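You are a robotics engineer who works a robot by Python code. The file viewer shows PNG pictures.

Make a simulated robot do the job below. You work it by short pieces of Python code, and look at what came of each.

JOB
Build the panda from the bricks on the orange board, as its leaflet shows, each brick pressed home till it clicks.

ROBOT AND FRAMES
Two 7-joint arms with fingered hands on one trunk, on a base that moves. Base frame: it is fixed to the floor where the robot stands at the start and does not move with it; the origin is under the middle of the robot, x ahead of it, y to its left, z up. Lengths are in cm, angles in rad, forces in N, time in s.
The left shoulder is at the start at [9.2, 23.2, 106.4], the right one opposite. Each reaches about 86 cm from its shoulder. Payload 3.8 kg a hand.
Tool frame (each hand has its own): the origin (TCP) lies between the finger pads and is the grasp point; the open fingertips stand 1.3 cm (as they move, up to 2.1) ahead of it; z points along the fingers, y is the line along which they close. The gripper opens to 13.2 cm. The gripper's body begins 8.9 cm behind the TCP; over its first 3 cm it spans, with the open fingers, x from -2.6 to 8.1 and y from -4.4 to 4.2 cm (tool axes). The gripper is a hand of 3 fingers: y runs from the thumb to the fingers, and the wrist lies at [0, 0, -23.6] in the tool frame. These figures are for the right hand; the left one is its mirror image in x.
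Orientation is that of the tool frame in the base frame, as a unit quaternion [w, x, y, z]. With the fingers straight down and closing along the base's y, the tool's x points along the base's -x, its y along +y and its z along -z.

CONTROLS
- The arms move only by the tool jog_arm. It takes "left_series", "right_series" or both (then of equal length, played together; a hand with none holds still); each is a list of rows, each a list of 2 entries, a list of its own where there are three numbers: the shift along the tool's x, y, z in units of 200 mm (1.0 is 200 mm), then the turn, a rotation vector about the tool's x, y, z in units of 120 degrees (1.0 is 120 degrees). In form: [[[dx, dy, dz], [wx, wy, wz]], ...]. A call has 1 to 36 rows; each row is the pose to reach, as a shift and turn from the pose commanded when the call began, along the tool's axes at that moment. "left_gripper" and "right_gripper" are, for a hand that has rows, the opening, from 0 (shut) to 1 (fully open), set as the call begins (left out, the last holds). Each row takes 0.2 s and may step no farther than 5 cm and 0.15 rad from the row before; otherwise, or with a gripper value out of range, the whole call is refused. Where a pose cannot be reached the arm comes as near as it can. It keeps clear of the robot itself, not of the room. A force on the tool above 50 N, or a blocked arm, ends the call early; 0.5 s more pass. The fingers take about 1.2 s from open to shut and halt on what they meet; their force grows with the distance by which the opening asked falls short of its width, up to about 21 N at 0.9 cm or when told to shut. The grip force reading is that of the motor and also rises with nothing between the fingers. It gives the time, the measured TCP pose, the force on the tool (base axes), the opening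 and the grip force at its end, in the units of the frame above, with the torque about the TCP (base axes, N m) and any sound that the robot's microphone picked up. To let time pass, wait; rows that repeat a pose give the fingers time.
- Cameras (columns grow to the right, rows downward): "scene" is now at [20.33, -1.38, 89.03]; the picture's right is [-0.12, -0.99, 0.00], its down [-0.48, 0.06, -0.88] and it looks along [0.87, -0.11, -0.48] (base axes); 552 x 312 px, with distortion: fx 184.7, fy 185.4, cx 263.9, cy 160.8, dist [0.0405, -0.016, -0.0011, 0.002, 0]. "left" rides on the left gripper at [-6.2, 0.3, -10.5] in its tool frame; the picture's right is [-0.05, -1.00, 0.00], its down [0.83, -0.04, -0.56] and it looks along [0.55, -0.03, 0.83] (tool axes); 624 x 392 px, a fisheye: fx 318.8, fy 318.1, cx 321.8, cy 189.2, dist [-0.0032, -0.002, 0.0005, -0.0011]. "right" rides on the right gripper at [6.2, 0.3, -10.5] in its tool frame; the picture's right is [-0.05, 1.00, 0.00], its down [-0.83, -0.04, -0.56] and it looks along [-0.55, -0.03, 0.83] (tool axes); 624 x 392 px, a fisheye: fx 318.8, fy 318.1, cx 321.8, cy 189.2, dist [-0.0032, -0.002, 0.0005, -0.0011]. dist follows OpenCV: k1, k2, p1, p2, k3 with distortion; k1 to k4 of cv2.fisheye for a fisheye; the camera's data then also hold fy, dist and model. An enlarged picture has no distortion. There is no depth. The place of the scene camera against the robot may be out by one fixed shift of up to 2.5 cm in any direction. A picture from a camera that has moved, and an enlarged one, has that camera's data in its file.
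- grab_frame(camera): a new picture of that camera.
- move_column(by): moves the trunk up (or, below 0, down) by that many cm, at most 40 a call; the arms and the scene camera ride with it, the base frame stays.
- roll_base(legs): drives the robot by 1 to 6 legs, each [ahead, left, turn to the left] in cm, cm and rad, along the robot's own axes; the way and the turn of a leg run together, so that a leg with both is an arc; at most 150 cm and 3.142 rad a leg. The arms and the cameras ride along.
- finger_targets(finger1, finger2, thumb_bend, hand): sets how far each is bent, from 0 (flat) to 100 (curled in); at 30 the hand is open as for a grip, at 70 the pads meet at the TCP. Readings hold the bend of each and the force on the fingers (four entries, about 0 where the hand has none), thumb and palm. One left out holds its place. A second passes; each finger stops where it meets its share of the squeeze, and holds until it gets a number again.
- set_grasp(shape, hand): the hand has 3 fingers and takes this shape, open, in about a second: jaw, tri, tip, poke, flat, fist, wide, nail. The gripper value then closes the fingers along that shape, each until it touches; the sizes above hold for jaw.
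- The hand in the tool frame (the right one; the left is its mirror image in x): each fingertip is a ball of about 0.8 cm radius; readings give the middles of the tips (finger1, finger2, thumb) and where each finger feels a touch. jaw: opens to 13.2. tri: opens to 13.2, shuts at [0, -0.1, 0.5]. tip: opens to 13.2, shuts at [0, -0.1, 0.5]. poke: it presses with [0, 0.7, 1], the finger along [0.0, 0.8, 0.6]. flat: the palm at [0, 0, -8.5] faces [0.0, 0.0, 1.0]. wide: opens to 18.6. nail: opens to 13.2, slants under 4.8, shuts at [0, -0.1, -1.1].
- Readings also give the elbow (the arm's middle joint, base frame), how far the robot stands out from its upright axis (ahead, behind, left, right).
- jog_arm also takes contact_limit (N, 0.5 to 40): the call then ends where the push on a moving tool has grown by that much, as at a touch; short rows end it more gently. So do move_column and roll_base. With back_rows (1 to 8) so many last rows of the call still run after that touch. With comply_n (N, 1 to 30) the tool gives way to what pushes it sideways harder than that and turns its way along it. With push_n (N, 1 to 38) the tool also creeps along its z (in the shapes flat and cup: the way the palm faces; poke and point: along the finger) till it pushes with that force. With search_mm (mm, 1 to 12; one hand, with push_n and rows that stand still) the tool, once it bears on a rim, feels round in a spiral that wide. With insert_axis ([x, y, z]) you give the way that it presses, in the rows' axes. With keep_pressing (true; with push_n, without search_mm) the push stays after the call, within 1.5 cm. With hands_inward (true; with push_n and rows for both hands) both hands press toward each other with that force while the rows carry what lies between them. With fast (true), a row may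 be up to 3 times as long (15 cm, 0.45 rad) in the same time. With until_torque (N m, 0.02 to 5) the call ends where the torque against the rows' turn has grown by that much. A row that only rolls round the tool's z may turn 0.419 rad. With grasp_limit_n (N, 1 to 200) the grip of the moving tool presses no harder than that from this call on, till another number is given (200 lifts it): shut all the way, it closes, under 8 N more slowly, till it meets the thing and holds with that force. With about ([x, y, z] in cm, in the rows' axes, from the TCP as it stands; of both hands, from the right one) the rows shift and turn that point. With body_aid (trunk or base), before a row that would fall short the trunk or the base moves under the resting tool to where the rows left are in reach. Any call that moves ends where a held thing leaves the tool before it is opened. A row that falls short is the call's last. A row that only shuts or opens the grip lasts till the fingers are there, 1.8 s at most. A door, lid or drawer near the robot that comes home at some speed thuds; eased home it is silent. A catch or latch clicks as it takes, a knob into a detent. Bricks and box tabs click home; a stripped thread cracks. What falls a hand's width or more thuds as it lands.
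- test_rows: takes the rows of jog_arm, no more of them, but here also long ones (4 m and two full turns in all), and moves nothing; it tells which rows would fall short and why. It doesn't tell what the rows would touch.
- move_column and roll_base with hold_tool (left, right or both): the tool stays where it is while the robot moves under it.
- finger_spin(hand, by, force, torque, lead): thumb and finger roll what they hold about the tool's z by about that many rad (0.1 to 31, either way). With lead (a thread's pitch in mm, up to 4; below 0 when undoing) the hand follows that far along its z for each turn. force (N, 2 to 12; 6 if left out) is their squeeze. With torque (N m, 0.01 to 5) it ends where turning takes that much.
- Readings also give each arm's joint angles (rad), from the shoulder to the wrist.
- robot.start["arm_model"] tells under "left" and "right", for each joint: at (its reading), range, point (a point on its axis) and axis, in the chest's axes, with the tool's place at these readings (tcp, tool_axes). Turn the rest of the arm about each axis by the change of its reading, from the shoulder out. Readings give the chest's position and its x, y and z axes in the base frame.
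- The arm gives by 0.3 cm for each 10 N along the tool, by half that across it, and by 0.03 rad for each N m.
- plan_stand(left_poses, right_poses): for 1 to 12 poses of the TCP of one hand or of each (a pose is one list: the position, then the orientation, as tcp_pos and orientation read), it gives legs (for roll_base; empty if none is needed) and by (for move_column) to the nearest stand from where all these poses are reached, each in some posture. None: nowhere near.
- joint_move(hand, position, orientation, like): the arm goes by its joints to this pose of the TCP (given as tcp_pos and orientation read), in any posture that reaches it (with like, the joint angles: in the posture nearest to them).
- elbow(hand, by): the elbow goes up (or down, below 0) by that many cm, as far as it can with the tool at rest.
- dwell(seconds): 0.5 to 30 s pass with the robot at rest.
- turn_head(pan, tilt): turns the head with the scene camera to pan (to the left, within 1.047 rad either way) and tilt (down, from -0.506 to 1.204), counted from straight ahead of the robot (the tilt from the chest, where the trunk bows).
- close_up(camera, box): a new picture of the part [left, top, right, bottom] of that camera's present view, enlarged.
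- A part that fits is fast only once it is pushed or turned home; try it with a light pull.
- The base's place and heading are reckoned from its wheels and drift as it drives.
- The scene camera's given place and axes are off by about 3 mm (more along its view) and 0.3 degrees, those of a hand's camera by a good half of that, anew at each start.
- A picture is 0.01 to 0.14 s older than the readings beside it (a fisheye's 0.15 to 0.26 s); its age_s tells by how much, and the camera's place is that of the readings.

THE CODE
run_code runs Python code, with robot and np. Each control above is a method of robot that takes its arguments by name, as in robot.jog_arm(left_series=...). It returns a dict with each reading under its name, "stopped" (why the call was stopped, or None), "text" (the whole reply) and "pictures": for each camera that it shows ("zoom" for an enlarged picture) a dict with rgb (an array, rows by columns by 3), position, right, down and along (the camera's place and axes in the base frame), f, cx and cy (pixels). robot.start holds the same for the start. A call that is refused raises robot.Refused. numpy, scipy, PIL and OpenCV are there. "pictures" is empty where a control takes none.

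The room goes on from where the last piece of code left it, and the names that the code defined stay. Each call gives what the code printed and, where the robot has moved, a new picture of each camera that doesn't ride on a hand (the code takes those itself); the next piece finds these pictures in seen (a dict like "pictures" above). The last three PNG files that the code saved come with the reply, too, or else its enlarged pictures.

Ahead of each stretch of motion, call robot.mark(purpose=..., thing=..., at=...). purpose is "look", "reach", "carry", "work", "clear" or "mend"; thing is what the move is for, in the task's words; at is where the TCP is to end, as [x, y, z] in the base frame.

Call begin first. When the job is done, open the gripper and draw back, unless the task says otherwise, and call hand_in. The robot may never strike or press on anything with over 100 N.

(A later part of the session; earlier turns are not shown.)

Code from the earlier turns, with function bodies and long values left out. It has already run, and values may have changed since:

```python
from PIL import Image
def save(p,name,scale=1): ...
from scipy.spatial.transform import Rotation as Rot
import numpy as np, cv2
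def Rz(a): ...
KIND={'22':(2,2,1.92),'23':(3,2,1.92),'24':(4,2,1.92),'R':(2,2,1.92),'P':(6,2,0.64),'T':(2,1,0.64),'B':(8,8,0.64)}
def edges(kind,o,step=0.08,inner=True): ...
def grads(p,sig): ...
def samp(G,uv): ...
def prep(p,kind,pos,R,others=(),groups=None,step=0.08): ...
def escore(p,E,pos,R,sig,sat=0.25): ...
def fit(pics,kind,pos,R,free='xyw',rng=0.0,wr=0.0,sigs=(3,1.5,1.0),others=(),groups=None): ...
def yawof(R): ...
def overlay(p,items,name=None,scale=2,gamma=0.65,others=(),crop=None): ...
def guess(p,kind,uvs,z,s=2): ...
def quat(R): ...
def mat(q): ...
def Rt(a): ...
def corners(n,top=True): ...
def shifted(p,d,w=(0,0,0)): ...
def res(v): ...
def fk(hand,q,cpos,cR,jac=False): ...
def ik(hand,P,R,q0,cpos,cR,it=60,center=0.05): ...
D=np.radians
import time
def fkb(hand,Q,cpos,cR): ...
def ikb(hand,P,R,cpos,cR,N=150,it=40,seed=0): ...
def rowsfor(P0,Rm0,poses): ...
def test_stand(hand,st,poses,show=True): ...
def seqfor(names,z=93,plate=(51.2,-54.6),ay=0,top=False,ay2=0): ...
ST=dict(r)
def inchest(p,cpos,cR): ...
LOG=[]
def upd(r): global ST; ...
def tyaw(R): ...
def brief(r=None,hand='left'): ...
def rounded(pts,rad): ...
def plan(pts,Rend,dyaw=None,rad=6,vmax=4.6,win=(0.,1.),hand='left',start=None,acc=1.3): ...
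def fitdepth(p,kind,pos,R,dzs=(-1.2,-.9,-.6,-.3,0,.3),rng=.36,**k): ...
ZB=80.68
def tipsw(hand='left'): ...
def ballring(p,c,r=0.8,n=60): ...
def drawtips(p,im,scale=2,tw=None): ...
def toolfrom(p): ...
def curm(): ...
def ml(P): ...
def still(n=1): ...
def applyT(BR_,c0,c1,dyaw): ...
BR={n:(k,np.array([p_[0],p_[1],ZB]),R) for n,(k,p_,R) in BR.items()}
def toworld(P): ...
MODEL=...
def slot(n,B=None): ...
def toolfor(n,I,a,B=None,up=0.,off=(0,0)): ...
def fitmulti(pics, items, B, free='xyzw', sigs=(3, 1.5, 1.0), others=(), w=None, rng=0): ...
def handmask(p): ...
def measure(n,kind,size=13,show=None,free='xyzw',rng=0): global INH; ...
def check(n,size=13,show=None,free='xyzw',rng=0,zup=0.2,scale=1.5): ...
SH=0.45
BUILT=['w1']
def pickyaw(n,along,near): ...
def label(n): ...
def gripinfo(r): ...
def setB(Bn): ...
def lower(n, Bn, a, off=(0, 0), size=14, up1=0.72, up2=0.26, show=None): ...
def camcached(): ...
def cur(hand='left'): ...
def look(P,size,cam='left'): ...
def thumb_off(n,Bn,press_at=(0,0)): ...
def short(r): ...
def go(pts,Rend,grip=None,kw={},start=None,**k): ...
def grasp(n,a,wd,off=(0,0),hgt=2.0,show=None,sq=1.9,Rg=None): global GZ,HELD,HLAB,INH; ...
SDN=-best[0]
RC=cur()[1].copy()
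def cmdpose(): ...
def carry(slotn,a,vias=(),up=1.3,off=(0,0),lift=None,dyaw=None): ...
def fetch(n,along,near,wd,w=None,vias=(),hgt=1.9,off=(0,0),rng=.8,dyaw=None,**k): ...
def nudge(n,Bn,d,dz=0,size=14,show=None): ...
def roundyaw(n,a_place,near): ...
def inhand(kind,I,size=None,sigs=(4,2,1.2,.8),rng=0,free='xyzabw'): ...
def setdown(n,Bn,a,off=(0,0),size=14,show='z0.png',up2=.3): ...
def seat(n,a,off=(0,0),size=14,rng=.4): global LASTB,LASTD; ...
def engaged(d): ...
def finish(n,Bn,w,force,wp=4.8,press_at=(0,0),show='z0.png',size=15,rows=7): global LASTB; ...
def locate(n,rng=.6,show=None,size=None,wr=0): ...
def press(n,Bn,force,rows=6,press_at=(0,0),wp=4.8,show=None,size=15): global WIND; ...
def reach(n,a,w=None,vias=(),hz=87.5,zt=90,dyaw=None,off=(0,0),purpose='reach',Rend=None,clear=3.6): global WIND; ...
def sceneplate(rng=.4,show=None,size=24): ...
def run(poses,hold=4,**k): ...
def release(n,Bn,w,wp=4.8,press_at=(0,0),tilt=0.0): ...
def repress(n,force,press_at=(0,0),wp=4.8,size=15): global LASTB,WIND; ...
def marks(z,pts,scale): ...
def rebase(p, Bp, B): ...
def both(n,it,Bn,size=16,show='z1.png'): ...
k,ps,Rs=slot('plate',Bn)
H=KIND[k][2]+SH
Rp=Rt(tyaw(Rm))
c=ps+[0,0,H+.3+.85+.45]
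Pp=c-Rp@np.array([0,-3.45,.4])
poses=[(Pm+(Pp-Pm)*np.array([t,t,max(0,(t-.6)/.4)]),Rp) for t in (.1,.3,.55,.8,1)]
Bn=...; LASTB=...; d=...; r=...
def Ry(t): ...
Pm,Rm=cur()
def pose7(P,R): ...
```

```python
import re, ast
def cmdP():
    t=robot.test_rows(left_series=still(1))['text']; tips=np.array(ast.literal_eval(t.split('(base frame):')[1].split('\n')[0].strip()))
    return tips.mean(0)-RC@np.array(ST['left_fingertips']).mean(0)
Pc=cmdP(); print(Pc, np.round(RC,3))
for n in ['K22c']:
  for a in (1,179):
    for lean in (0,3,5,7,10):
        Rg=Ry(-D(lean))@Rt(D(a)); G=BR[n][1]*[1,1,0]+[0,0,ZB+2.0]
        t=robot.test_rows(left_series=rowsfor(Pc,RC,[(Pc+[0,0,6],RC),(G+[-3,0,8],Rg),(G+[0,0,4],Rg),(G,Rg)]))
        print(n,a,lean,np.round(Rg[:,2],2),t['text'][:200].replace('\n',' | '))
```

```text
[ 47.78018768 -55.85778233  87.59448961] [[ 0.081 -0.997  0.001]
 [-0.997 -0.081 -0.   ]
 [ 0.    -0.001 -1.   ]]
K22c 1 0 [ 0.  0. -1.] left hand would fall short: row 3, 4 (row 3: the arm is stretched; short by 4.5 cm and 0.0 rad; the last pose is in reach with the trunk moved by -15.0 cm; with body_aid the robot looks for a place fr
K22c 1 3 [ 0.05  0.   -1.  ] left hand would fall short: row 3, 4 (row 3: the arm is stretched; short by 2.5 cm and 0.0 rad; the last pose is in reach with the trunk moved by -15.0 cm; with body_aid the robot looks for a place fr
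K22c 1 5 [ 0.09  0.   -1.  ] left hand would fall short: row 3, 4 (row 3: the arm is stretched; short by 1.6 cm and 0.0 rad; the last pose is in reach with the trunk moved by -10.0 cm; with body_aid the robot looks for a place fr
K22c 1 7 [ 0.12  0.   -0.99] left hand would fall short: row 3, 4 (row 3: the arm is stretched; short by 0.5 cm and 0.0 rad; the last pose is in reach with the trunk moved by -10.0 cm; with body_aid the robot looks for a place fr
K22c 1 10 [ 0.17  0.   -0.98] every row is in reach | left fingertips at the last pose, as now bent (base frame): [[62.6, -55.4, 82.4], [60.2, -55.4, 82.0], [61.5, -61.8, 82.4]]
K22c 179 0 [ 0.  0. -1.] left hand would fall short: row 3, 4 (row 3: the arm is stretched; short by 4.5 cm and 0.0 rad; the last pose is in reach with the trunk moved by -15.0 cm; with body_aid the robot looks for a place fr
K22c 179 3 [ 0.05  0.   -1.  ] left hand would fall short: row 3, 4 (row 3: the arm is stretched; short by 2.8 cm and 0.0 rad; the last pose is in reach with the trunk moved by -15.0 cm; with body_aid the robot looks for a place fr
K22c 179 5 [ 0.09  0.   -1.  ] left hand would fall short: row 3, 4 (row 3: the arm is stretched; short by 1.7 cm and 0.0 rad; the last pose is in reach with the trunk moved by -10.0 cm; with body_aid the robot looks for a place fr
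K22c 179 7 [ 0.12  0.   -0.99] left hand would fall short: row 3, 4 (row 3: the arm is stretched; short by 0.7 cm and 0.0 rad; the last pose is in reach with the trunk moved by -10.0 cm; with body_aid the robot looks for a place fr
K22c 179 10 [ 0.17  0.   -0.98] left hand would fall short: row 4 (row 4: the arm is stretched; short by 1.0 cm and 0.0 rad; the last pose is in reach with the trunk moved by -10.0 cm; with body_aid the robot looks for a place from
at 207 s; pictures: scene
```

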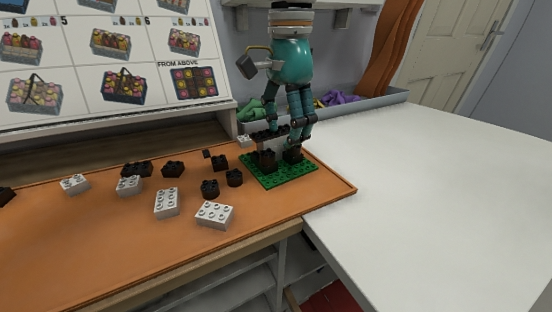

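```python
def handballs(w,held=None):
    y=w/2+.8; sl=np.radians(np.interp(w,[0,4.8,13.2],[55,42,0])); out=[]
    for x,s in((-1.2,1),(1.2,1),(0,-1)):
        tip=np.array([x,s*y,.45]); dip=tip+[0,s*1.8*np.sin(sl),-1.8*np.cos(sl)]; pip=np.array([x,s*np.interp(w,[0,4.8,13.2],[4.2,5.5,7.2]),-4.3]); b=np.array([x,s*3.3,-9.5])
        out+=[(tip,.8,'tip'),((tip+dip)/2,.8,'tip'),(dip,.9,'dip'),((dip+pip)/2,.9,'mid'),(pip,1.1,'pip'),((2*pip+b)/3,1.1,'prox'),((pip+2*b)/3,1.2,'prox')]
    out+=[(np.array([-6.2,.3,-11.3]),2.4,'cam'),(np.array([0,1.6,-12]),3.1,'body'),(np.array([0,-1.6,-12]),3.1,'body'),(np.array([0,0,-17]),4.5,'body'),(np.array([0,0,-23]),4.5,'wrist')]
    if held:
        k,I=held; a,b,h=KIND[k]
        for i in np.linspace(-1,1,a+1):
            for j in(-1,0,1): out.append((I[0]+I[1]@np.array([i*a*.8,j*b*.8,0]),0.,'held'))
    return np.array([o[0] for o in out]),np.array([o[1] for o in out]),[o[2] for o in out]
def boxd(X,c,R,h):
    q=np.abs((X-c)@R)-h; return np.linalg.norm(np.maximum(q,0),axis=-1)+np.minimum(q.max(-1),0)
def obstacles(ignore=()):
    I=np.eye(3); th=D(10); RL=Ry(th)
    O={'shelf':(np.array([75.,0,89.9]),Rz(-.02),np.array([9.,53.4,.6])),'leg':(np.array([75.,-52.6,85]),I,np.array([10,.8,5])),
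       'leaflet':(np.array([66.5,0,90.5])+RL@np.array([5,0,20]),RL,np.array([5,53.6,20])),'tray':(np.array([75.,-85,82.]),I,np.array([9.5,31,2.3])),'cloth':(np.array([76.,-85,84.]),I,np.array([8.5,30,4.5]))}
    for n,(k,p,R) in [(m,v) for m,v in BR.items() if m!='B']+[(m,slot(m)) for m in BUILT]:
        if n in ignore: continue
        a,b,h=KIND[k]; h+=0 if k=='T' else SH; O[n]=(p+[0,0,h/2],R,np.array([a*.8,b*.8,h/2]))
    return O
def clearance(poses,w,held=None,ignore=(),lim=1.2,skip=0):
    C,r,nm=handballs(w,held); ps=[]
    for (P0,R0_),(P1,R1) in zip(poses[:-1],poses[1:]): ps+=[(P0,R0_),((P0+P1)/2,R0_@Rot.from_rotvec(Rot.from_matrix(R0_.T@R1).as_rotvec()/2).as_matrix())]
    ps=(ps+[poses[-1]])[2*skip:]; X=np.array([P+C@R.T for P,R in ps]); out=[]
    for n,o in obstacles(ignore).items():
        d=boxd(X,*o)-r; i,j=np.unravel_index(d.argmin(),d.shape)
        if d[i,j]<lim: out.append((n,nm[j],skip+i/2,round(float(d[i,j]),2)))
    print('rows',len(poses),'close:',out); return min([o[3] for o in out]+[lim])
LEAN=Ry(-D(10)); aK=D(1.1); Rg=LEAN@Rt(aK); pos=BR['K22c'][1]*[1,1,0]+[0,0,ZB]
Pm=cur()[0]; Pc=cmdP(); st=(Pm-[0,0,.3],RC)
H1=pos+[-.3,-.35,6.2]
pts=[[Pm[0],Pm[1],94],[H1[0]-2.5,H1[1]+1,93],H1]
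poses=plan(pts,Rg,rad=[2.2,6],win=(.1,.8),start=st,acc=1.2)
clearance(poses,4.8,skip=2,lim=2.5)
print(robot.test_rows(left_series=rowsfor(Pc,RC,poses+[(pos+[-.1,-.35,3.5],Rg),(pos+[-.1,-.8,1.9],Rg)]))['text'])
print(np.round([p[0] for p in poses],1))
```

```text
rows 18 close: [('shelf', 'mid', np.float64(17.0), 2.45), ('leg', 'dip', np.float64(17.0), 2.32), ('W22d', 'tip', np.float64(17.0), 2.45)]
left hand would fall short: row 20 (row 20: the arm is stretched; short by 1.8 cm and 0.0 rad; the last pose is in reach with the trunk moved by -10.0 cm; with body_aid the robot looks for a place from which the rows are in reach)
left fingertips at the last pose, as now bent (base frame): [[62.5, -56.2, 82.3], [60.1, -56.2, 81.9], [61.4, -62.6, 82.3]]
[[ 48.  -56.4  89.5]
 [ 48.  -56.4  91.1]
 [ 48.1 -56.4  92.2]
 [ 48.5 -56.5  93.3]
 [ 49.5 -56.6  93.8]
 [ 50.4 -56.7  93.8]
 [ 51.3 -56.9  93.7]
 [ 52.2 -57.   93.6]
 [ 53.1 -57.1  93.5]
 [ 53.9 -57.3  93.4]
 [ 54.8 -57.4  93.2]
 [ 55.7 -57.6  92.9]
 [ 56.6 -57.7  92.5]
 [ 57.6 -57.9  91.9]
 [ 58.6 -58.2  91. ]
 [ 59.8 -58.5  89.4]
 [ 60.7 -58.8  87.6]
 [ 61.  -59.   86.9]]
at 207 s; pictures: scene
```

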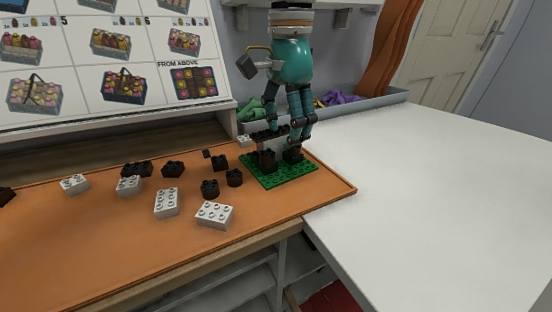

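```python
print({k:v for k,v in ST.items() if 'stand' in k or 'base' in k or 'trunk' in k or 'column' in k})
def trial(seq,dz):
    t=robot.test_rows(left_series=rowsfor(Pc,RC,[(Pc+[0,0,6],RC)]+[(np.array(P,float)+[0,0,dz],R) for P,R in seq]))['text']
    return t.split('\n')[0][:150]
for dz in (8,10,12,14):
    for lean in (0,3,5):
        for a in (1.1,181.1):
            Rg=Ry(-D(lean))@Rt(D(a)); mid=Rt(D((a+94)/2))
            print(dz,lean,a,trial([(pos+[-7,0,12],mid),(pos+[-.1,-.35,6],Rg),(pos+[-.1,-.8,1.7],Rg)],dz))
for dz in (10,12):
    print(dz,'top',trial([([51.2,-53,101],Rt(D(94))),([48,-59,103],Rt(D(94))),([51.5,-59,101],Rt(D(94)))],dz))
    print(dz,'far',trial([([52,-40,100],Rt(D(130))),([59.5,-29,88],Rt(D(171))),([59.5,-29,82.5],Rt(D(171))),([61.5,-6.8,88],Rt(D(165))),([61.5,-6.8,82.5],Rt(D(165)))],dz))
    print(dz,'left',trial([([52,-40,100],Rt(D(100))),([53,-10,92],Rt(D(100))),([41.3,28.3,88],Rt(D(105))),([41.3,28.3,82.5],Rt(D(105)))],dz))
    print(dz,'near',trial([([45,-45,100],Rt(D(100))),([40.9,-40.3,82.5],Rt(D(48))),([47,-34,82.5],Rt(D(84)))],dz))
```

```text
{'trunk travel left (down, up)': [-47.0, 1.1], 'stands out': [58.6, 28.0, 32.4, 55.1]}
8 0 1.1 left hand would fall short: row 3, 4 (row 3: the arm is stretched; short by 3.1 cm and 0.279 rad; the last pose is in reach with the trunk moved by -5
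8 0 181.1 left hand would fall short: row 3, 4 (row 3: the arm is stretched; short by 3.4 cm and 0.279 rad; the last pose is in reach with the trunk moved by -5
8 3 1.1 left hand would fall short: row 3, 4 (row 3: the arm is stretched; short by 2.3 cm and 0.209 rad; the last pose is in reach with the trunk moved by -5
8 3 181.1 left hand would fall short: row 3, 4 (row 3: the arm is stretched; short by 2.0 cm and 0.157 rad; the last pose is in reach with the trunk moved by -5
8 5 1.1 left hand would fall short: row 3, 4 (row 3: the arm is stretched; short by 0.9 cm and 0.07 rad; the last pose is in reach with the trunk moved by -5.
8 5 181.1 left hand would fall short: row 3, 4 (row 3: the arm is stretched; short by 0.8 cm and 0.07 rad; the last pose is in reach with the trunk moved by -5.
10 0 1.1 left hand would fall short: row 3, 4 (row 3: the arm is stretched; short by 3.6 cm and 0.297 rad; the last pose is in reach with the trunk moved by -5
10 0 181.1 left hand would fall short: row 3, 4 (row 3: the arm is stretched; short by 3.6 cm and 0.297 rad; the last pose is in reach with the trunk moved by -5
10 3 1.1 left hand would fall short: row 3, 4 (row 3: the arm is stretched; short by 2.3 cm and 0.209 rad; the last pose is in reach with the trunk moved by -5
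10 3 181.1 left hand would fall short: row 3, 4 (row 3: the arm is stretched; short by 2.1 cm and 0.157 rad; the last pose is in reach with the trunk moved by -5
10 5 1.1 left hand would fall short: row 3, 4 (row 3: the arm is stretched; short by 1.0 cm and 0.087 rad; the last pose is in reach with the trunk moved by -5
10 5 181.1 left hand would fall short: row 3, 4 (row 3: the arm is stretched; short by 0.8 cm and 0.07 rad; the last pose is in reach with the trunk moved by -5.
12 0 1.1 left hand would fall short: row 3, 4 (row 3: the arm is stretched; short by 3.8 cm and 0.332 rad; the last pose is in reach with the trunk moved by -5
12 0 181.1 left hand would fall short: row 3, 4 (row 3: the arm is stretched; short by 3.8 cm and 0.314 rad; the last pose is in reach with the trunk moved by -5
12 3 1.1 left hand would fall short: row 3, 4 (row 3: the arm is stretched; short by 2.8 cm and 0.244 rad; the last pose is in reach with the trunk moved by -5
12 3 181.1 left hand would fall short: row 3, 4 (row 3: the arm is stretched; short by 2.3 cm and 0.192 rad; the last pose is in reach with the trunk moved by -5
12 5 1.1 left hand would fall short: row 3, 4 (row 3: the arm is stretched; short by 1.4 cm and 0.122 rad; the last pose is in reach with the trunk moved by -5
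12 5 181.1 left hand would fall short: row 3, 4 (row 3: the arm is stretched; short by 1.2 cm and 0.087 rad; the last pose is in reach with the trunk moved by -5
14 0 1.1 left hand would fall short: row 3, 4 (row 3: the arm is stretched; short by 4.3 cm and 0.367 rad; the last pose is in reach with the trunk moved by -5
14 0 181.1 left hand would fall short: row 3, 4 (row 3: the arm is stretched; short by 4.3 cm and 0.367 rad; the last pose is in reach with the trunk moved by -5
14 3 1.1 left hand would fall short: row 3, 4 (row 3: the arm is stretched; short by 3.1 cm and 0.279 rad; the last pose is in reach with the trunk moved by -5
14 3 181.1 left hand would fall short: row 3, 4 (row 3: the arm is stretched; short by 2.7 cm and 0.209 rad; the last pose is in reach with the trunk moved by -5
14 5 1.1 left hand would fall short: row 3, 4 (row 3: the arm is stretched; short by 2.0 cm and 0.175 rad; the last pose is in reach with the trunk moved by -5
14 5 181.1 left hand would fall short: row 3, 4 (row 3: the arm is stretched; short by 1.5 cm and 0.122 rad; the last pose is in reach with the trunk moved by -5
10 top every row is in reach
10 far every row is in reach
10 left left hand would fall short: row 4, 5 (row 4: joint 2 at its end (1 is at the shoulder); short by 15.6 cm and 0.035 rad; another posture of the arm rea
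10 near every row is in reach
12 top every row is in reach
12 far every row is in reach
12 left left hand would fall short: row 4, 5 (row 4: joint 2 at its end (1 is at the shoulder); short by 17.4 cm and 0.035 rad; another posture of the arm rea
12 near every row is in reach
at 207 s; pictures: scene
```

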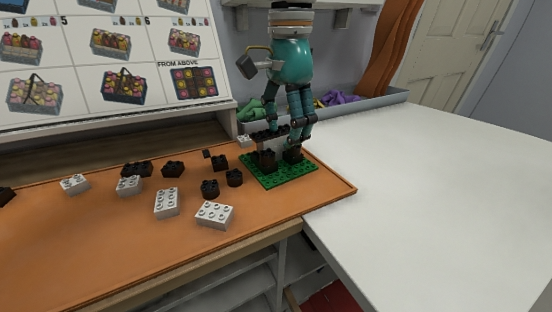

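```python
print({k:v for k,v in robot.start.items() if 'chest' in k or 'stand' in k or 'trunk' in k})
print({k:v for k,v in ST.items() if 'chest' in k or 'base' in k or 'robot' in k or 'head' in k})
print([k for k in ST.keys()])
for r_ in LOG[:8]: print(r_['time_s'],r_['chest position'],r_['left_tcp_pos'])
```

```text
{'trunk travel left (down, up)': [-35.0, 13.2], 'stands out': [45.9, 28.0, 36.1, 59.5], 'chest position': [4.6, -0.04, 104.92], 'chest axes': [[0.874, 0.0, -0.4859], [0.0, 1.0, 0.0], [0.4859, 0.0, 0.874]]}
{'robot x, y, heading': [3.12, -29.2, -0.552], 'chest position': [2.16, -28.95, 117.52], 'chest axes': [[0.8373, -0.5185, -0.1734], [0.5265, 0.8502, 0.0002], [0.1473, -0.0915, 0.9849]], 'head pan, tilt': [0.101, 0.6]}
['stopped', 'text', 'time_s', 'left_tcp_pos', 'left_orientation', 'left_contact_force', 'left_mean force', 'left_wrist_torque', 'left_width', 'left_grip_force', 'left_shape', 'left_bend', 'left_finger forces', 'left_fingertips', 'left_touch', 'left_joint angles', 'left_elbow', 'right_tcp_pos', 'right_orientation', 'right_contact_force', 'right_mean force', 'right_wrist_torque', 'right_width', 'right_grip_force', 'right_shape', 'right_bend', 'right_finger forces', 'right_fingertips', 'right_joint angles', 'right_elbow', "left joints allow a turn about the tool's z of", 'trunk travel left (down, up)', 'robot x, y, heading', 'stands out', 'chest position', 'chest axes', 'head pan, tilt', 'heard', 'stops so far']
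7.7 [-0.69, -0.02, 117.47] [51.87, -3.13, 89.01]
9.2 [-0.69, -0.01, 117.47] [51.96, -3.26, 82.69]
10.9 [-0.69, 0.0, 117.46] [52.08, -3.24, 82.6]
12.5 [-0.69, -0.01, 117.46] [51.96, -3.09, 91.04]
19.9 [2.25, -29.52, 117.33] [54.78, -32.79, 90.98]
21.6 [2.33, -29.15, 117.39] [45.48, -59.49, 91.02]
23.1 [2.37, -29.14, 117.38] [45.5, -59.5, 91.02]
25.2 [2.37, -29.14, 117.39] [51.17, -56.3, 84.41]
at 207 s; pictures: none, as the robot has not moved
```

```python
def chest(xy,h,frac):
    p=np.array([-0.69,0,117.47])*(1-frac)+np.array([4.6,0,104.92])*frac; pit=.174*(1-frac)+.507*frac
    return np.array([xy[0],xy[1],0])+Rz(h)@p,Rz(h)@Ry(pit)
C0=chest((3.12,-29.2),-.552,0)
def trial2(seq,C):
    A=C0[1]@C[1].T; rows=[(Pc+[0,0,6],RC)]+[(C0[0]+A@(np.array(P,float)-C[0]),A@R) for P,R in seq]
    return robot.test_rows(left_series=rowsfor(Pc,RC,rows))['text'].split('\n')[0][:130]
for nm,C in (('now',C0),('trunk-12',chest((3.12,-29.2),-.552,1)),('trunk-8',chest((3.12,-29.2),-.552,.67)),('turn.15',chest((3.12,-29.2),-.70,0)),('turn.2',chest((3.12,-29.2),-.752,0))):
    print('---',nm)
    for lean,a in ((0,1.1),(0,181.1),(4,181.1)):
        Rg=Ry(-D(lean))@Rt(D(a)); mid=Rt(D((a+94)/2))
        print(lean,a,trial2([(pos+[-7,0,12],mid),(pos+[-.1,-.35,6],Rg),(pos+[-.1,-.8,1.7],Rg)],C))
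    print('top',trial2([([51.2,-53,101],Rt(D(94))),([48,-59,103],Rt(D(94))),([51.5,-59,101],Rt(D(94)))],C))
    print('far',trial2([([52,-40,100],Rt(D(130))),([59.5,-29,88],Rt(D(171))),([59.5,-29,82.5],Rt(D(171))),([61.5,-6.8,88],Rt(D(165))),([61.5,-6.8,82.5],Rt(D(165)))],C))
    print('left',trial2([([52,-40,100],Rt(D(100))),([53,-10,92],Rt(D(100))),([48,12,91],Rt(D(100))),([41.3,28.3,88],Rt(D(105))),([41.3,28.3,82.5],Rt(D(105)))],C))
    print('near',trial2([([45,-45,100],Rt(D(100))),([40.9,-40.3,82.5],Rt(D(48))),([47,-34,82.5],Rt(D(84)))],C))
```

```text
--- now
0 1.1 left hand would fall short: row 3, 4 (row 3: the arm is stretched; short by 3.9 cm and 0.332 rad; the last pose is in reach with t
0 181.1 left hand would fall short: row 3, 4 (row 3: the arm is stretched; short by 4.0 cm and 0.332 rad; the last pose is in reach with t
4 181.1 left hand would fall short: row 3, 4 (row 3: the arm is stretched; short by 2.4 cm and 0.192 rad; the last pose is in reach with t
top every row is in reach
far every row is in reach
left every row is in reach
near every row is in reach
--- trunk-12
0 1.1 every row is in reach
0 181.1 every row is in reach
4 181.1 every row is in reach
top every row is in reach
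far every row is in reach
left left hand would fall short: row 4, 5, 6 (row 4: joint 2 at its end (1 is at the shoulder); short by 11.5 cm and 0.0 rad; another p
near every row is in reach
--- trunk-8
0 1.1 every row is in reach
0 181.1 every row is in reach
4 181.1 every row is in reach
top every row is in reach
far every row is in reach
left left hand would fall short: row 4, 5, 6 (row 4: joint 2 at its end (1 is at the shoulder); short by 7.5 cm and 0.0 rad; another po
near every row is in reach
--- turn.15
0 1.1 every row is in reach
0 181.1 every row is in reach
4 181.1 every row is in reach
top every row is in reach
far every row is in reach
left every row is in reach
near every row is in reach
--- turn.2
0 1.1 every row is in reach
0 181.1 every row is in reach
4 181.1 every row is in reach
top every row is in reach
far every row is in reach
left every row is in reach
near every row is in reach
at 207 s; pictures: scene
```

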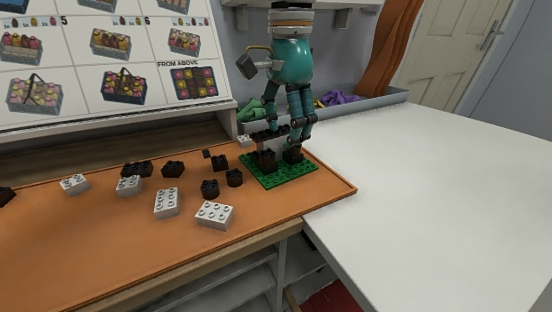

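```python
for r_ in LOG:
    if r_.get('stopped'): print(r_['time_s'],r_['stopped'],r_['robot x, y, heading'])
p=robot.grab_frame(camera='right')['pictures']['right']; save(p,'z0.png',2); print(p['position'],p['along'],p['right'])
s=robot.grab_frame(camera='scene')['pictures']['scene']; save(s,'z1.png',2); print(s['position'],s['along'])
import os; print(os.getcwd(),[f for f in os.listdir('.') if f.endswith('.png')])
```

```text
19.9 stopped in leg 1: the robot was blocked (the scanner: something stands in the base's way); the commanded pose is now the measured one [3.24, -29.62, -0.002]
37.3 stopped in row 2 (left hand): the held thing left the tool; the commanded pose is now the measured one [3.12, -29.2, -0.552]
[  7.89 -68.66 129.08] [ 0.4573 -0.3188 -0.8302] [ 0.5688  0.8225 -0.0026]
[ 21.77 -39.86 103.24] [ 0.7421 -0.3619 -0.5642]
/workdir/runs/start0 ['left0.png', 'r.png', 's.png', 'z0.png', 'z1.png', 'right0.png', 'l.png', 'scene0.png', 'z2.png']
at 207 s; pictures: z0.png, z1.png
```

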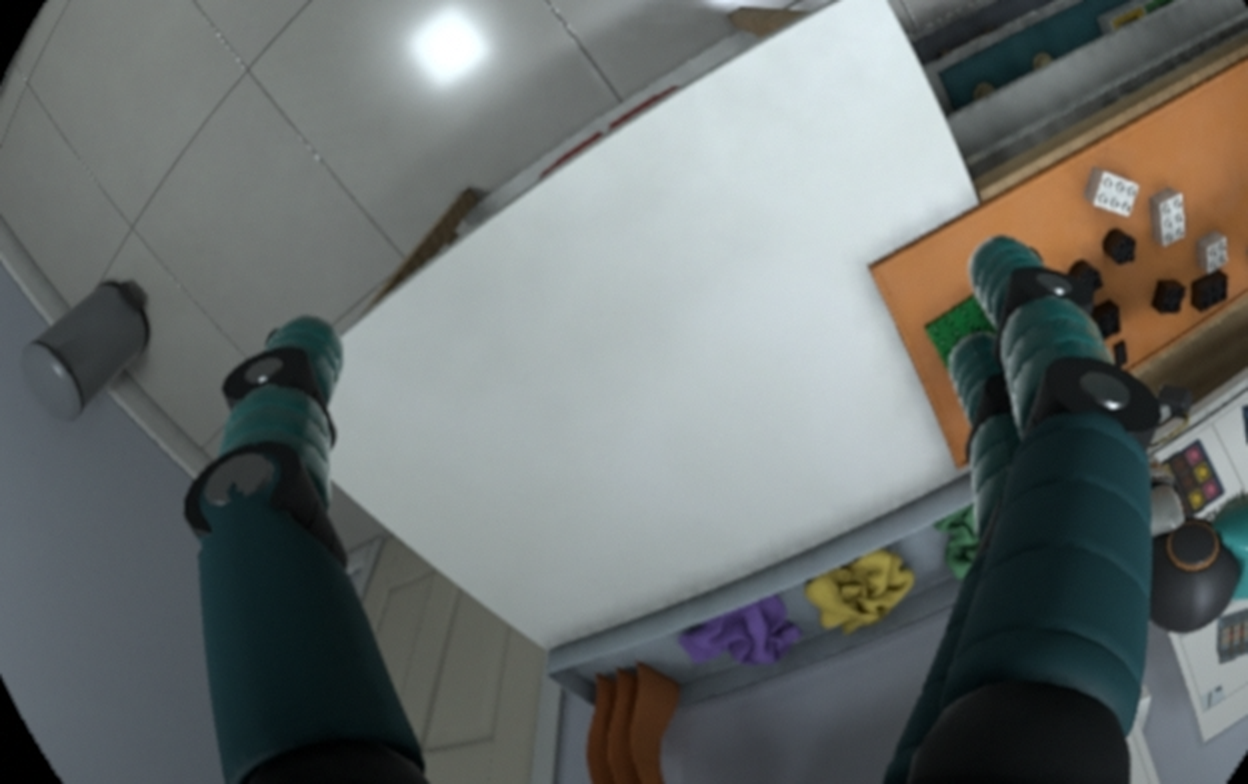

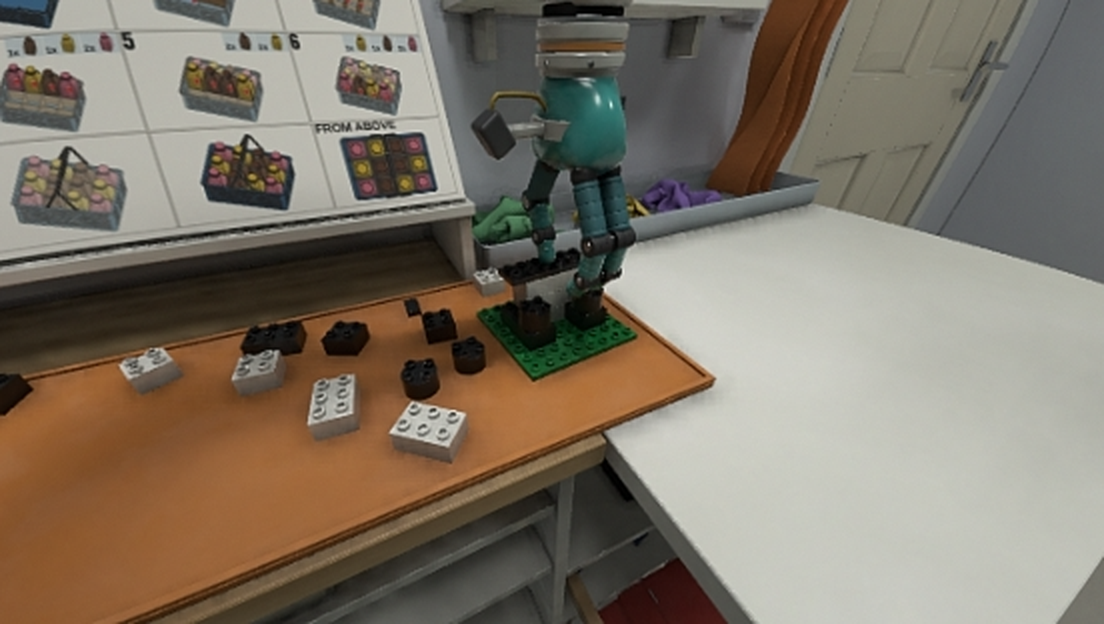

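```python
Pm=cur()[0]; Pc=cmdP(); st=(Pm-[0,0,.3],RC); S1=np.array([57.3,-58.2,91.6]); R1=Rt(D(158))
poses=plan([[Pm[0],Pm[1],94],S1],R1,rad=[2.2],win=(.18,1),start=st,acc=1.2)
clearance(poses,4.8,skip=2,lim=2.5)
t=robot.test_rows(left_series=rowsfor(Pc,RC,poses))['text']; print(t)
if 'every row' in t:
    robot.mark(purpose='reach',thing='black 2x2 brick',at=ml(pos+[0,0,2]))
    r=run(poses,start=(Pc,RC),hold=0); WIND=np.zeros(3); short(r)
    r=upd(robot.roll_base(legs=[[0,0,-.15]],hold_tool='left')); brief(r); print(r['robot x, y, heading'])
```

```text
rows 12 close: [('plate', 'tip', np.float64(9.5), 2.46)]
every row is in reach
left fingertips at the last pose, as now bent (base frame): [[55.0, -60.7, 91.1], [57.2, -61.6, 91.1], [58.5, -55.2, 91.3]]
t 209.9 P [57.4, -58.15, 91.56] q [1.74, 0.3, -1.46, 0.58, -1.42, 1.46, 2.36] F [0.8, -0.1, 0.1] w 4.73 gf 0.1
t 211.8 P [ 57.05 -58.78  91.53] yaw 157.51 zax [-0.002 -0.002] F [-0.1, 0.0, -0.2] T [-0.03, -0.01, -0.02] w 4.73 gf 0.0 q [1.68, 0.63, -1.47, 0.98, -1.43, 1.42, 2.58] el [48.83, -30.09, 119.23] ch [2.31, -29.09, 117.53]
   tips [[-1.13, 3.2, 0.47], [1.17, 3.17, 0.53], [-0.05, -3.33, 0.46]] ff [0.0, 0.0, 0.0, 0.0, 0.0, 0.0] stopped: None
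   extra {'stops so far': 1}
[2.73, -29.2, -0.716]
at 212 s; pictures: scene
```

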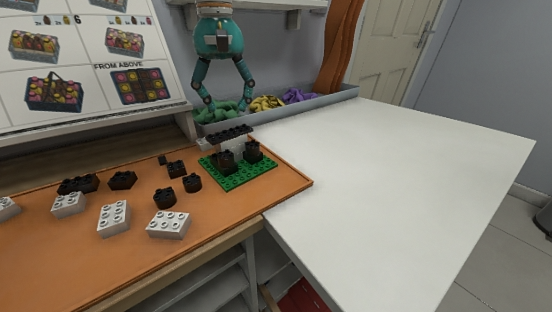

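```python
RC=Rot.from_rotvec(.6*Rot.from_matrix(cur()[1]@RC.T).as_rotvec()).as_matrix()@RC
OLD=dict(BR)
p=camcached(); save(p,'z2.png',1.5)
for n in ['K22c','W22d']: locate(n,rng=1.2,show='z1.png' if n=='K22c' else None)
zb=handmask(look(slot('plate')[1]-[0,0,2],20)); items=[BR['B']]+[slot(m) for m in BUILT]
Bn,s=fitmulti([zb],items,BR['B'],rng=1.2,free='xyzw'); print(Bn[1],np.degrees(yawof(Bn[2])),s, Bn[1]-BR['B'][1])
Image.fromarray(overlay(zb,[Bn]+[slot(m,Bn) for m in BUILT],scale=1.3)).save('z0.png')
print(SDN)
```

```text
K22c [ 61.35 -58.68  80.64] moved [ 0.01 -0.06 -0.04] yaw 90.9 s 0.61
W22d [ 61.24 -53.25  80.68] moved [ 0.03 -0.06 -0.  ] yaw 90.9 s 0.54
[ 49.92673334 -56.28453542  80.73836626] 3.569651837139438 0.6216701451458183 [ 0.04017079 -0.04031232  0.05836626]
[-1.11599967  1.02866339  1.44674146]
at 212 s; pictures: z2.png, z1.png, z0.png
```

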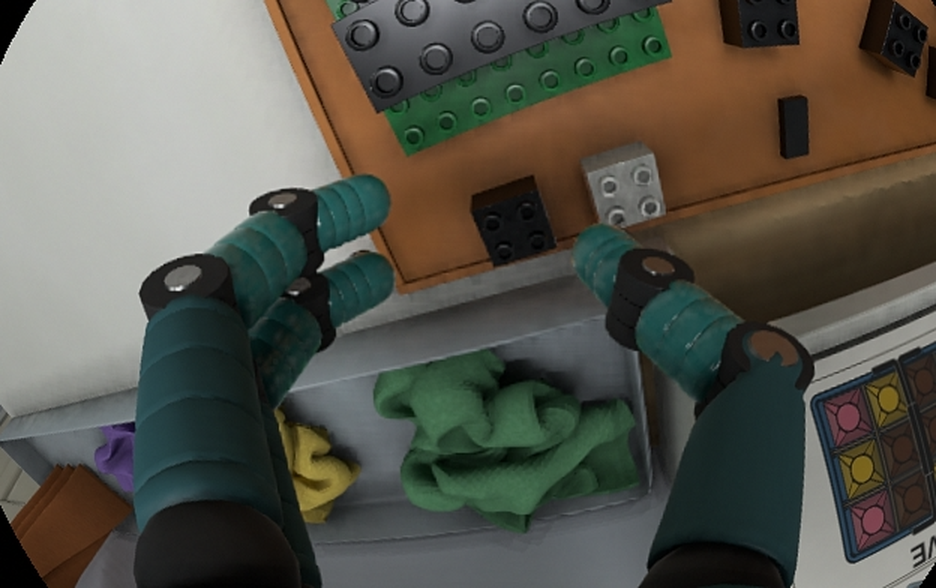

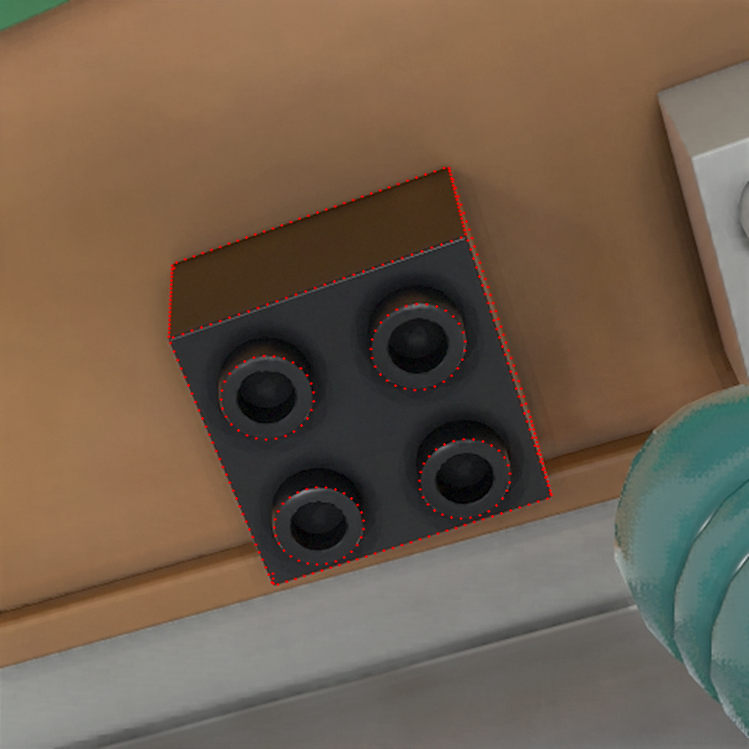

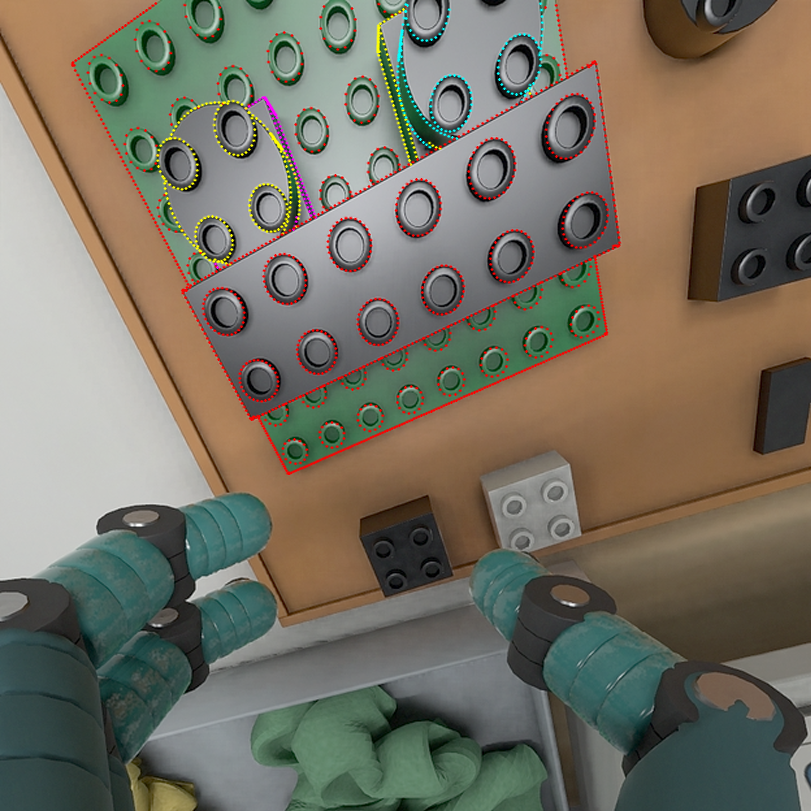

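```python
setB(Bn)
pos=BR['K22c'][1]*[1,1,0]+[0,0,ZB]; aK=pickyaw('K22c',0,180); Rg=Rt(aK); print(np.degrees(aK))
H1=pos+[0,-.3,4.6]
poses=plan([H1+[-.3,0,4],H1],Rg,rad=3,win=(0,.75),acc=1.2,vmax=3)
clearance(poses,4.0,lim=2)
end=[(pos+[0,-.33,2.4],Rg),(pos+[0,-.75,1.9],Rg)]
clearance([poses[-1]]+end[:1],4.0,lim=.6); clearance(end,4.0,lim=.6)
t=robot.test_rows(left_series=rowsfor(*cur(),poses+end))['text']; print(t)
if 'every row' in t:
    r=run(poses,grip=4.0/13.2); brief(r)
    for n in ['K22c','W22d']: locate(n,rng=.4,show='z1.png' if n=='K22c' else None)
    save(camcached(),'z2.png',1.5)
```

```text
180.92323801991196
rows 6 close: [('W22d', 'tip', np.float64(5.0), 1.42), ('K22c', 'tip', np.float64(5.0), 1.23)]
rows 2 close: [('W22d', 'tip', np.float64(1.0), -0.03), ('K22c', 'tip', np.float64(1.0), 0.07)]
rows 2 close: [('W22d', 'dip', np.float64(1.0), -0.26), ('K22c', 'tip', np.float64(1.0), -0.35)]
every row is in reach
left fingertips at the last pose, as now bent (base frame): [[60.0, -62.5, 82.2], [62.4, -62.5, 82.2], [61.1, -56.0, 82.3]]
t 213.9 P [ 61.   -58.67  85.38] yaw -179.31 zax [0.004 0.004] F [-0.3, -0.4, -0.1] T [0.01, 0.04, 0.0] w 4.06 gf 0.0 q [1.6, 0.49, -1.49, 0.63, -1.44, 1.35, 2.76] el [47.08, -32.82, 114.85] ch [2.31, -29.08, 117.53]
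   tips [[-1.22, 2.79, 0.5], [1.27, 2.79, 0.54], [-0.03, -2.93, 0.38]] ff [0.0, 0.0, 0.0, 0.1, 0.1, 0.1] stopped: None
   extra {'left_mean force': [0.01, -0.24, -0.33], 'right_mean force': [0.2, 0.08, 0.18], "left joints allow a turn about the tool's z of": [5.76, -0.175], 'stops so far': 1}
K22c [ 61.26 -58.61  80.71] moved [-0.09  0.07  0.03] yaw 91.0 s 0.6
W22d [ 61.15 -53.18  80.73] moved [-0.09  0.07  0.05] yaw 91.1 s 0.45
at 214 s; pictures: scene, z1.png, z2.png
```

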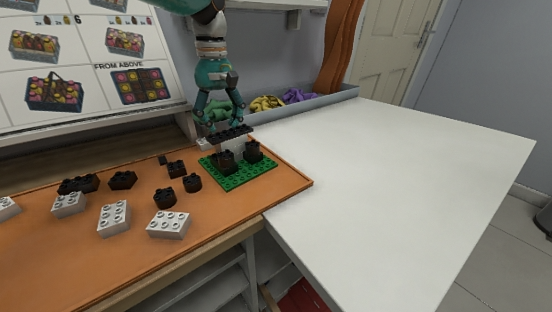

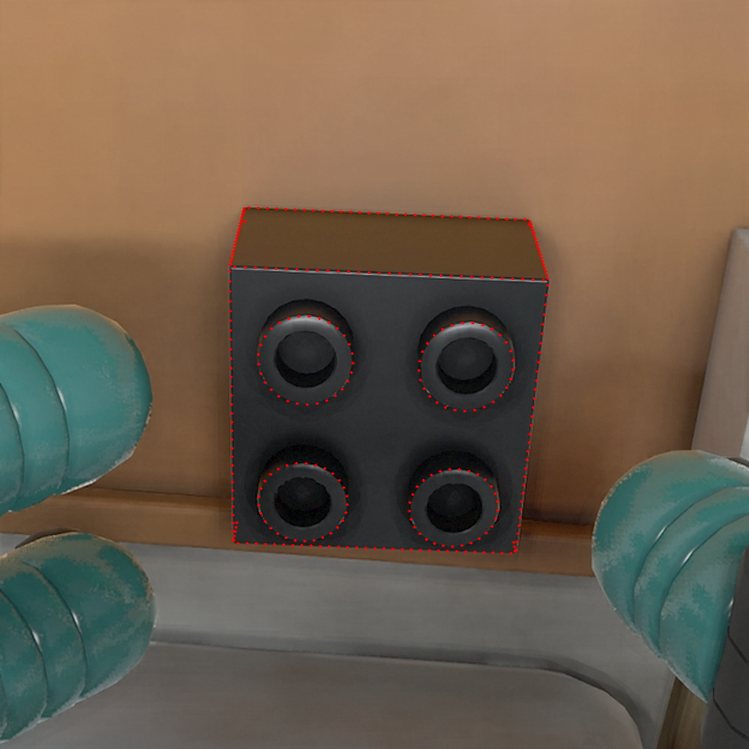

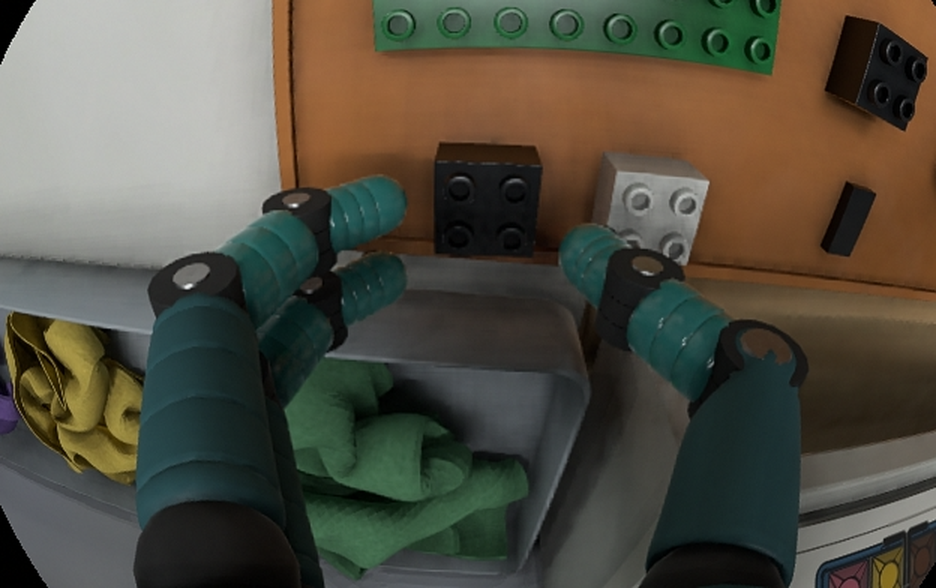

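```python
k,pos,R=BR['K22c']; pos=pos.copy(); aK=pickyaw('K22c',0,180); Rg=Rt(aK); HLAB=label('K22c')
G=pos+[0,-.85,1.9]
r=run([(pos+[0,-.35,3.7],Rg),(pos+[0,-.45,2.9],Rg),(pos+[0,-.52,2.4],Rg),(pos+[0,-.75,2.1],Rg),(G,Rg)],hold=2); short(r); print(r['left_finger forces'])
if np.linalg.norm(r['left_contact_force'])<4 and not r['stopped']:
    r=upd(robot.jog_arm(left_series=still(2),left_gripper=(3.2-1.9)/13.2)); gripinfo(r)
    time.sleep(.3); INH=(np.array([0,0,1.9]),Rg.T@R); INH,GZ,it=inhand(k,INH,rng=.5); HELD=k
    Image.fromarray(overlay(GZ,[it],scale=1.2)).save('z1.png')
    locate('W22d',rng=.4)
save(camcached(),'z2.png',1.5)
```

```text
t 215.4 P [61.09, -59.45, 82.8] q [1.57, 0.39, -1.48, 0.46, -1.43, 1.33, 2.68] F [-0.7, 1.1, 0.8] w 4.06 gf 0.0
[0.1, 0.1, 0.0, 0.0, 0.0, 0.0]
t 216.6 grip w 2.74 gf 20.4 ff [9.1, 10.4, 0.0, 0.1, 19.6, 0.0] tips [[-1.28, 2.06, 0.47], [1.2, 2.03, 0.46], [-0.02, -2.2, 0.39]] touch [[-1.2, 1.65, 0.49], [1.04, 1.5, 0.5], [0.02, -1.58, 0.42]] F [-0.2, -0.5, 0.2] None None
in tool [-0.01 -0.06  1.9 ] axis [-0.002  0.016] yaw -91.3 s 0.59
W22d [ 60.91 -53.04  80.67] moved [-0.23  0.13 -0.01] yaw 91.2 s 0.47
at 217 s; pictures: scene, z1.png, z2.png
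```

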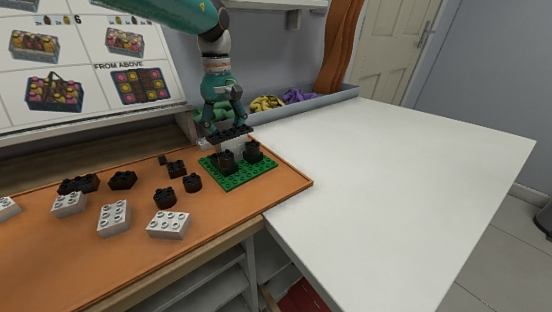

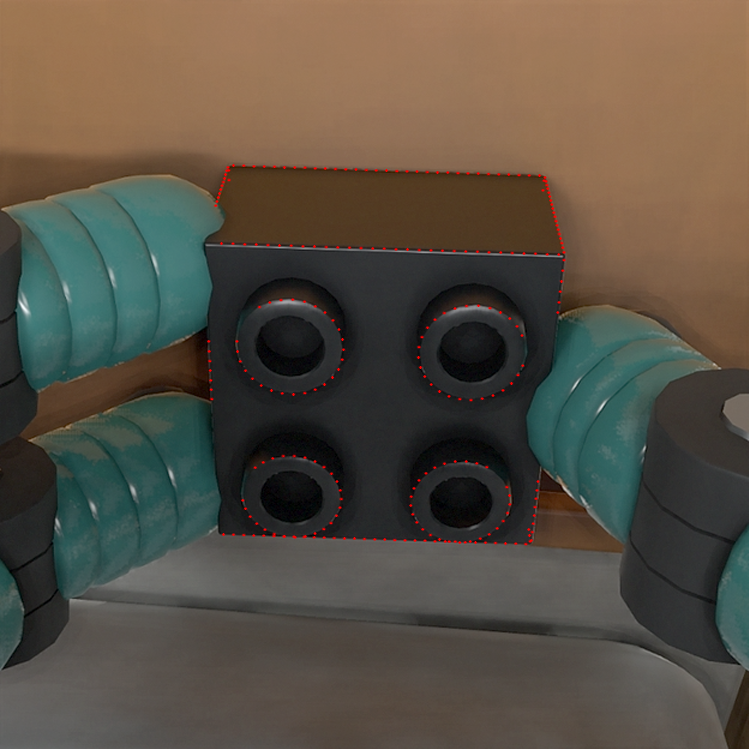

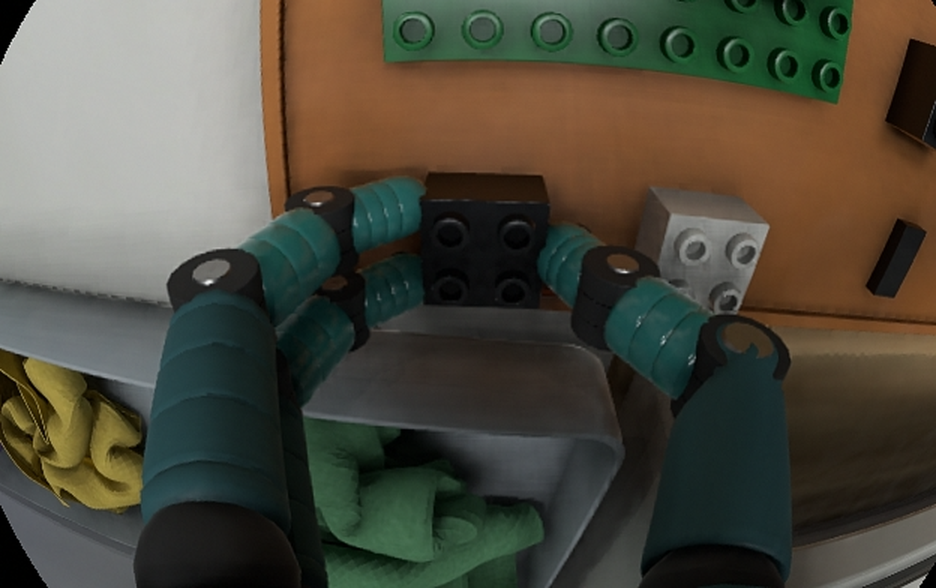

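```python
del BR['K22c']
def towertop(): return ZB+.64+max([MODEL[m][3]+KIND[MODEL[m][0]][2] for m in BUILT])+SH
def carry2(slotn,a,mid,up=1.3,off=(0,0),win=None,rad=None,dyaw=None,dry=False,lim=2.,zc=1.6,need=.45):
    # mid: list of way points between the lift and the point over the slot
    Pt,Rtg=toolfor(slotn,INH,D(a),up=up,off=off); st=cmdpose(); Pm=st[0]
    zt=max(towertop()+INH[0][2]+zc,Pt[2]+1.5)
    pts=[list(p) for p in mid]+[[Pt[0],Pt[1],zt+.5],Pt]; Ltot=rounded([Pm]+pts,2)[1][-1]
    poses=plan(pts,Rtg,rad=rad or [4]+[25]*(len(mid)-1)+[2.],win=win or (3/Ltot,1-3./Ltot),dyaw=dyaw,acc=.9,start=st)
    c=clearance(poses,ST['left_width'],held=(HELD,INH),lim=lim,skip=1)
    if dry or c<need: print('not run; to',np.round(Pt,1),'zt',round(zt,1),robot.test_rows(left_series=rowsfor(*st,poses[:36]))['text'][:120]); return None
    robot.mark(purpose='carry',thing=HLAB,at=ml(Pt-[0,0,up]))
    r=run(poses,start=st)
    if r: short(r); time.sleep(.3)
    return r
r=carry2('chest',94,[[60.6,-59.4,92.6]],win=(.3,.92),dry=True,lim=2.5)
```

```text
rows 18 close: [('tray', 'tip', np.float64(1.0), 2.49), ('W22d', 'dip', np.float64(1.0), 1.77), ('belly2', 'held', np.float64(17.0), 1.49), ('plate', 'held', np.float64(17.0), 0.85)]
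not run; to [ 51.5 -56.2  90.9] zt 92.4 every row is in reach
left fingertips at the last pose, as now bent (base frame): [[49.4, -55.3, 90.5], [49.5, -57.7, 90
at 217 s; pictures: scene
```

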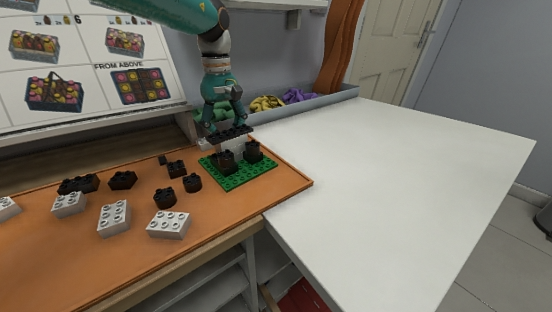

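```python
r=carry2('chest',94,[[60.6,-59.4,92.6]],win=(.3,.92))
if r and seat('chest',94,size=16):
    finish('chest',LASTB,4.8,26,size=16)
save(look(slot('chest')[1]-[0,0,2],26,'scene'),'z2.png',2)
```

```text
rows 18 close: [('W22d', 'dip', np.float64(1.0), 1.77), ('belly2', 'held', np.float64(17.0), 1.49), ('plate', 'held', np.float64(17.0), 0.85)]
t 221.1 P [51.46, -56.45, 90.96] q [1.65, 0.74, -1.43, 1.32, -1.48, 1.41, 1.67] F [-0.2, 0.2, 0.5] w 2.74 gf 20.8
in tool [-0.   -0.06  1.87] axis [-0.009  0.012] yaw -91.4 s 0.53
plate [ 49.72 -56.35  80.69] 3.82 s 0.61 | brick-slot [ 0.169 -0.328  1.32 ] yaw -0.23 tilt [0.005 0.008]
set down F [-0.4, -0.7, 1.9]
in tool [-0.04 -0.07  1.85] axis [0.003 0.019] yaw -91.5 s 0.48
plate [ 49.77 -56.19  80.82] 3.93 s 0.61 | brick-slot [0.021 0.004 0.312] yaw 0.24 tilt [-0.008 -0.009]
released w 4.75 F [0.0, -0.1, 0.6]
plate [ 49.67 -56.36  80.8 ] 3.96 s 0.58 | brick-slot [-0.129  0.104  0.576] yaw 0.01 tilt [0.038 0.001] s 0.4
NOT ON THE STUDS
at 226 s; pictures: scene, z0.png, z2.png
```

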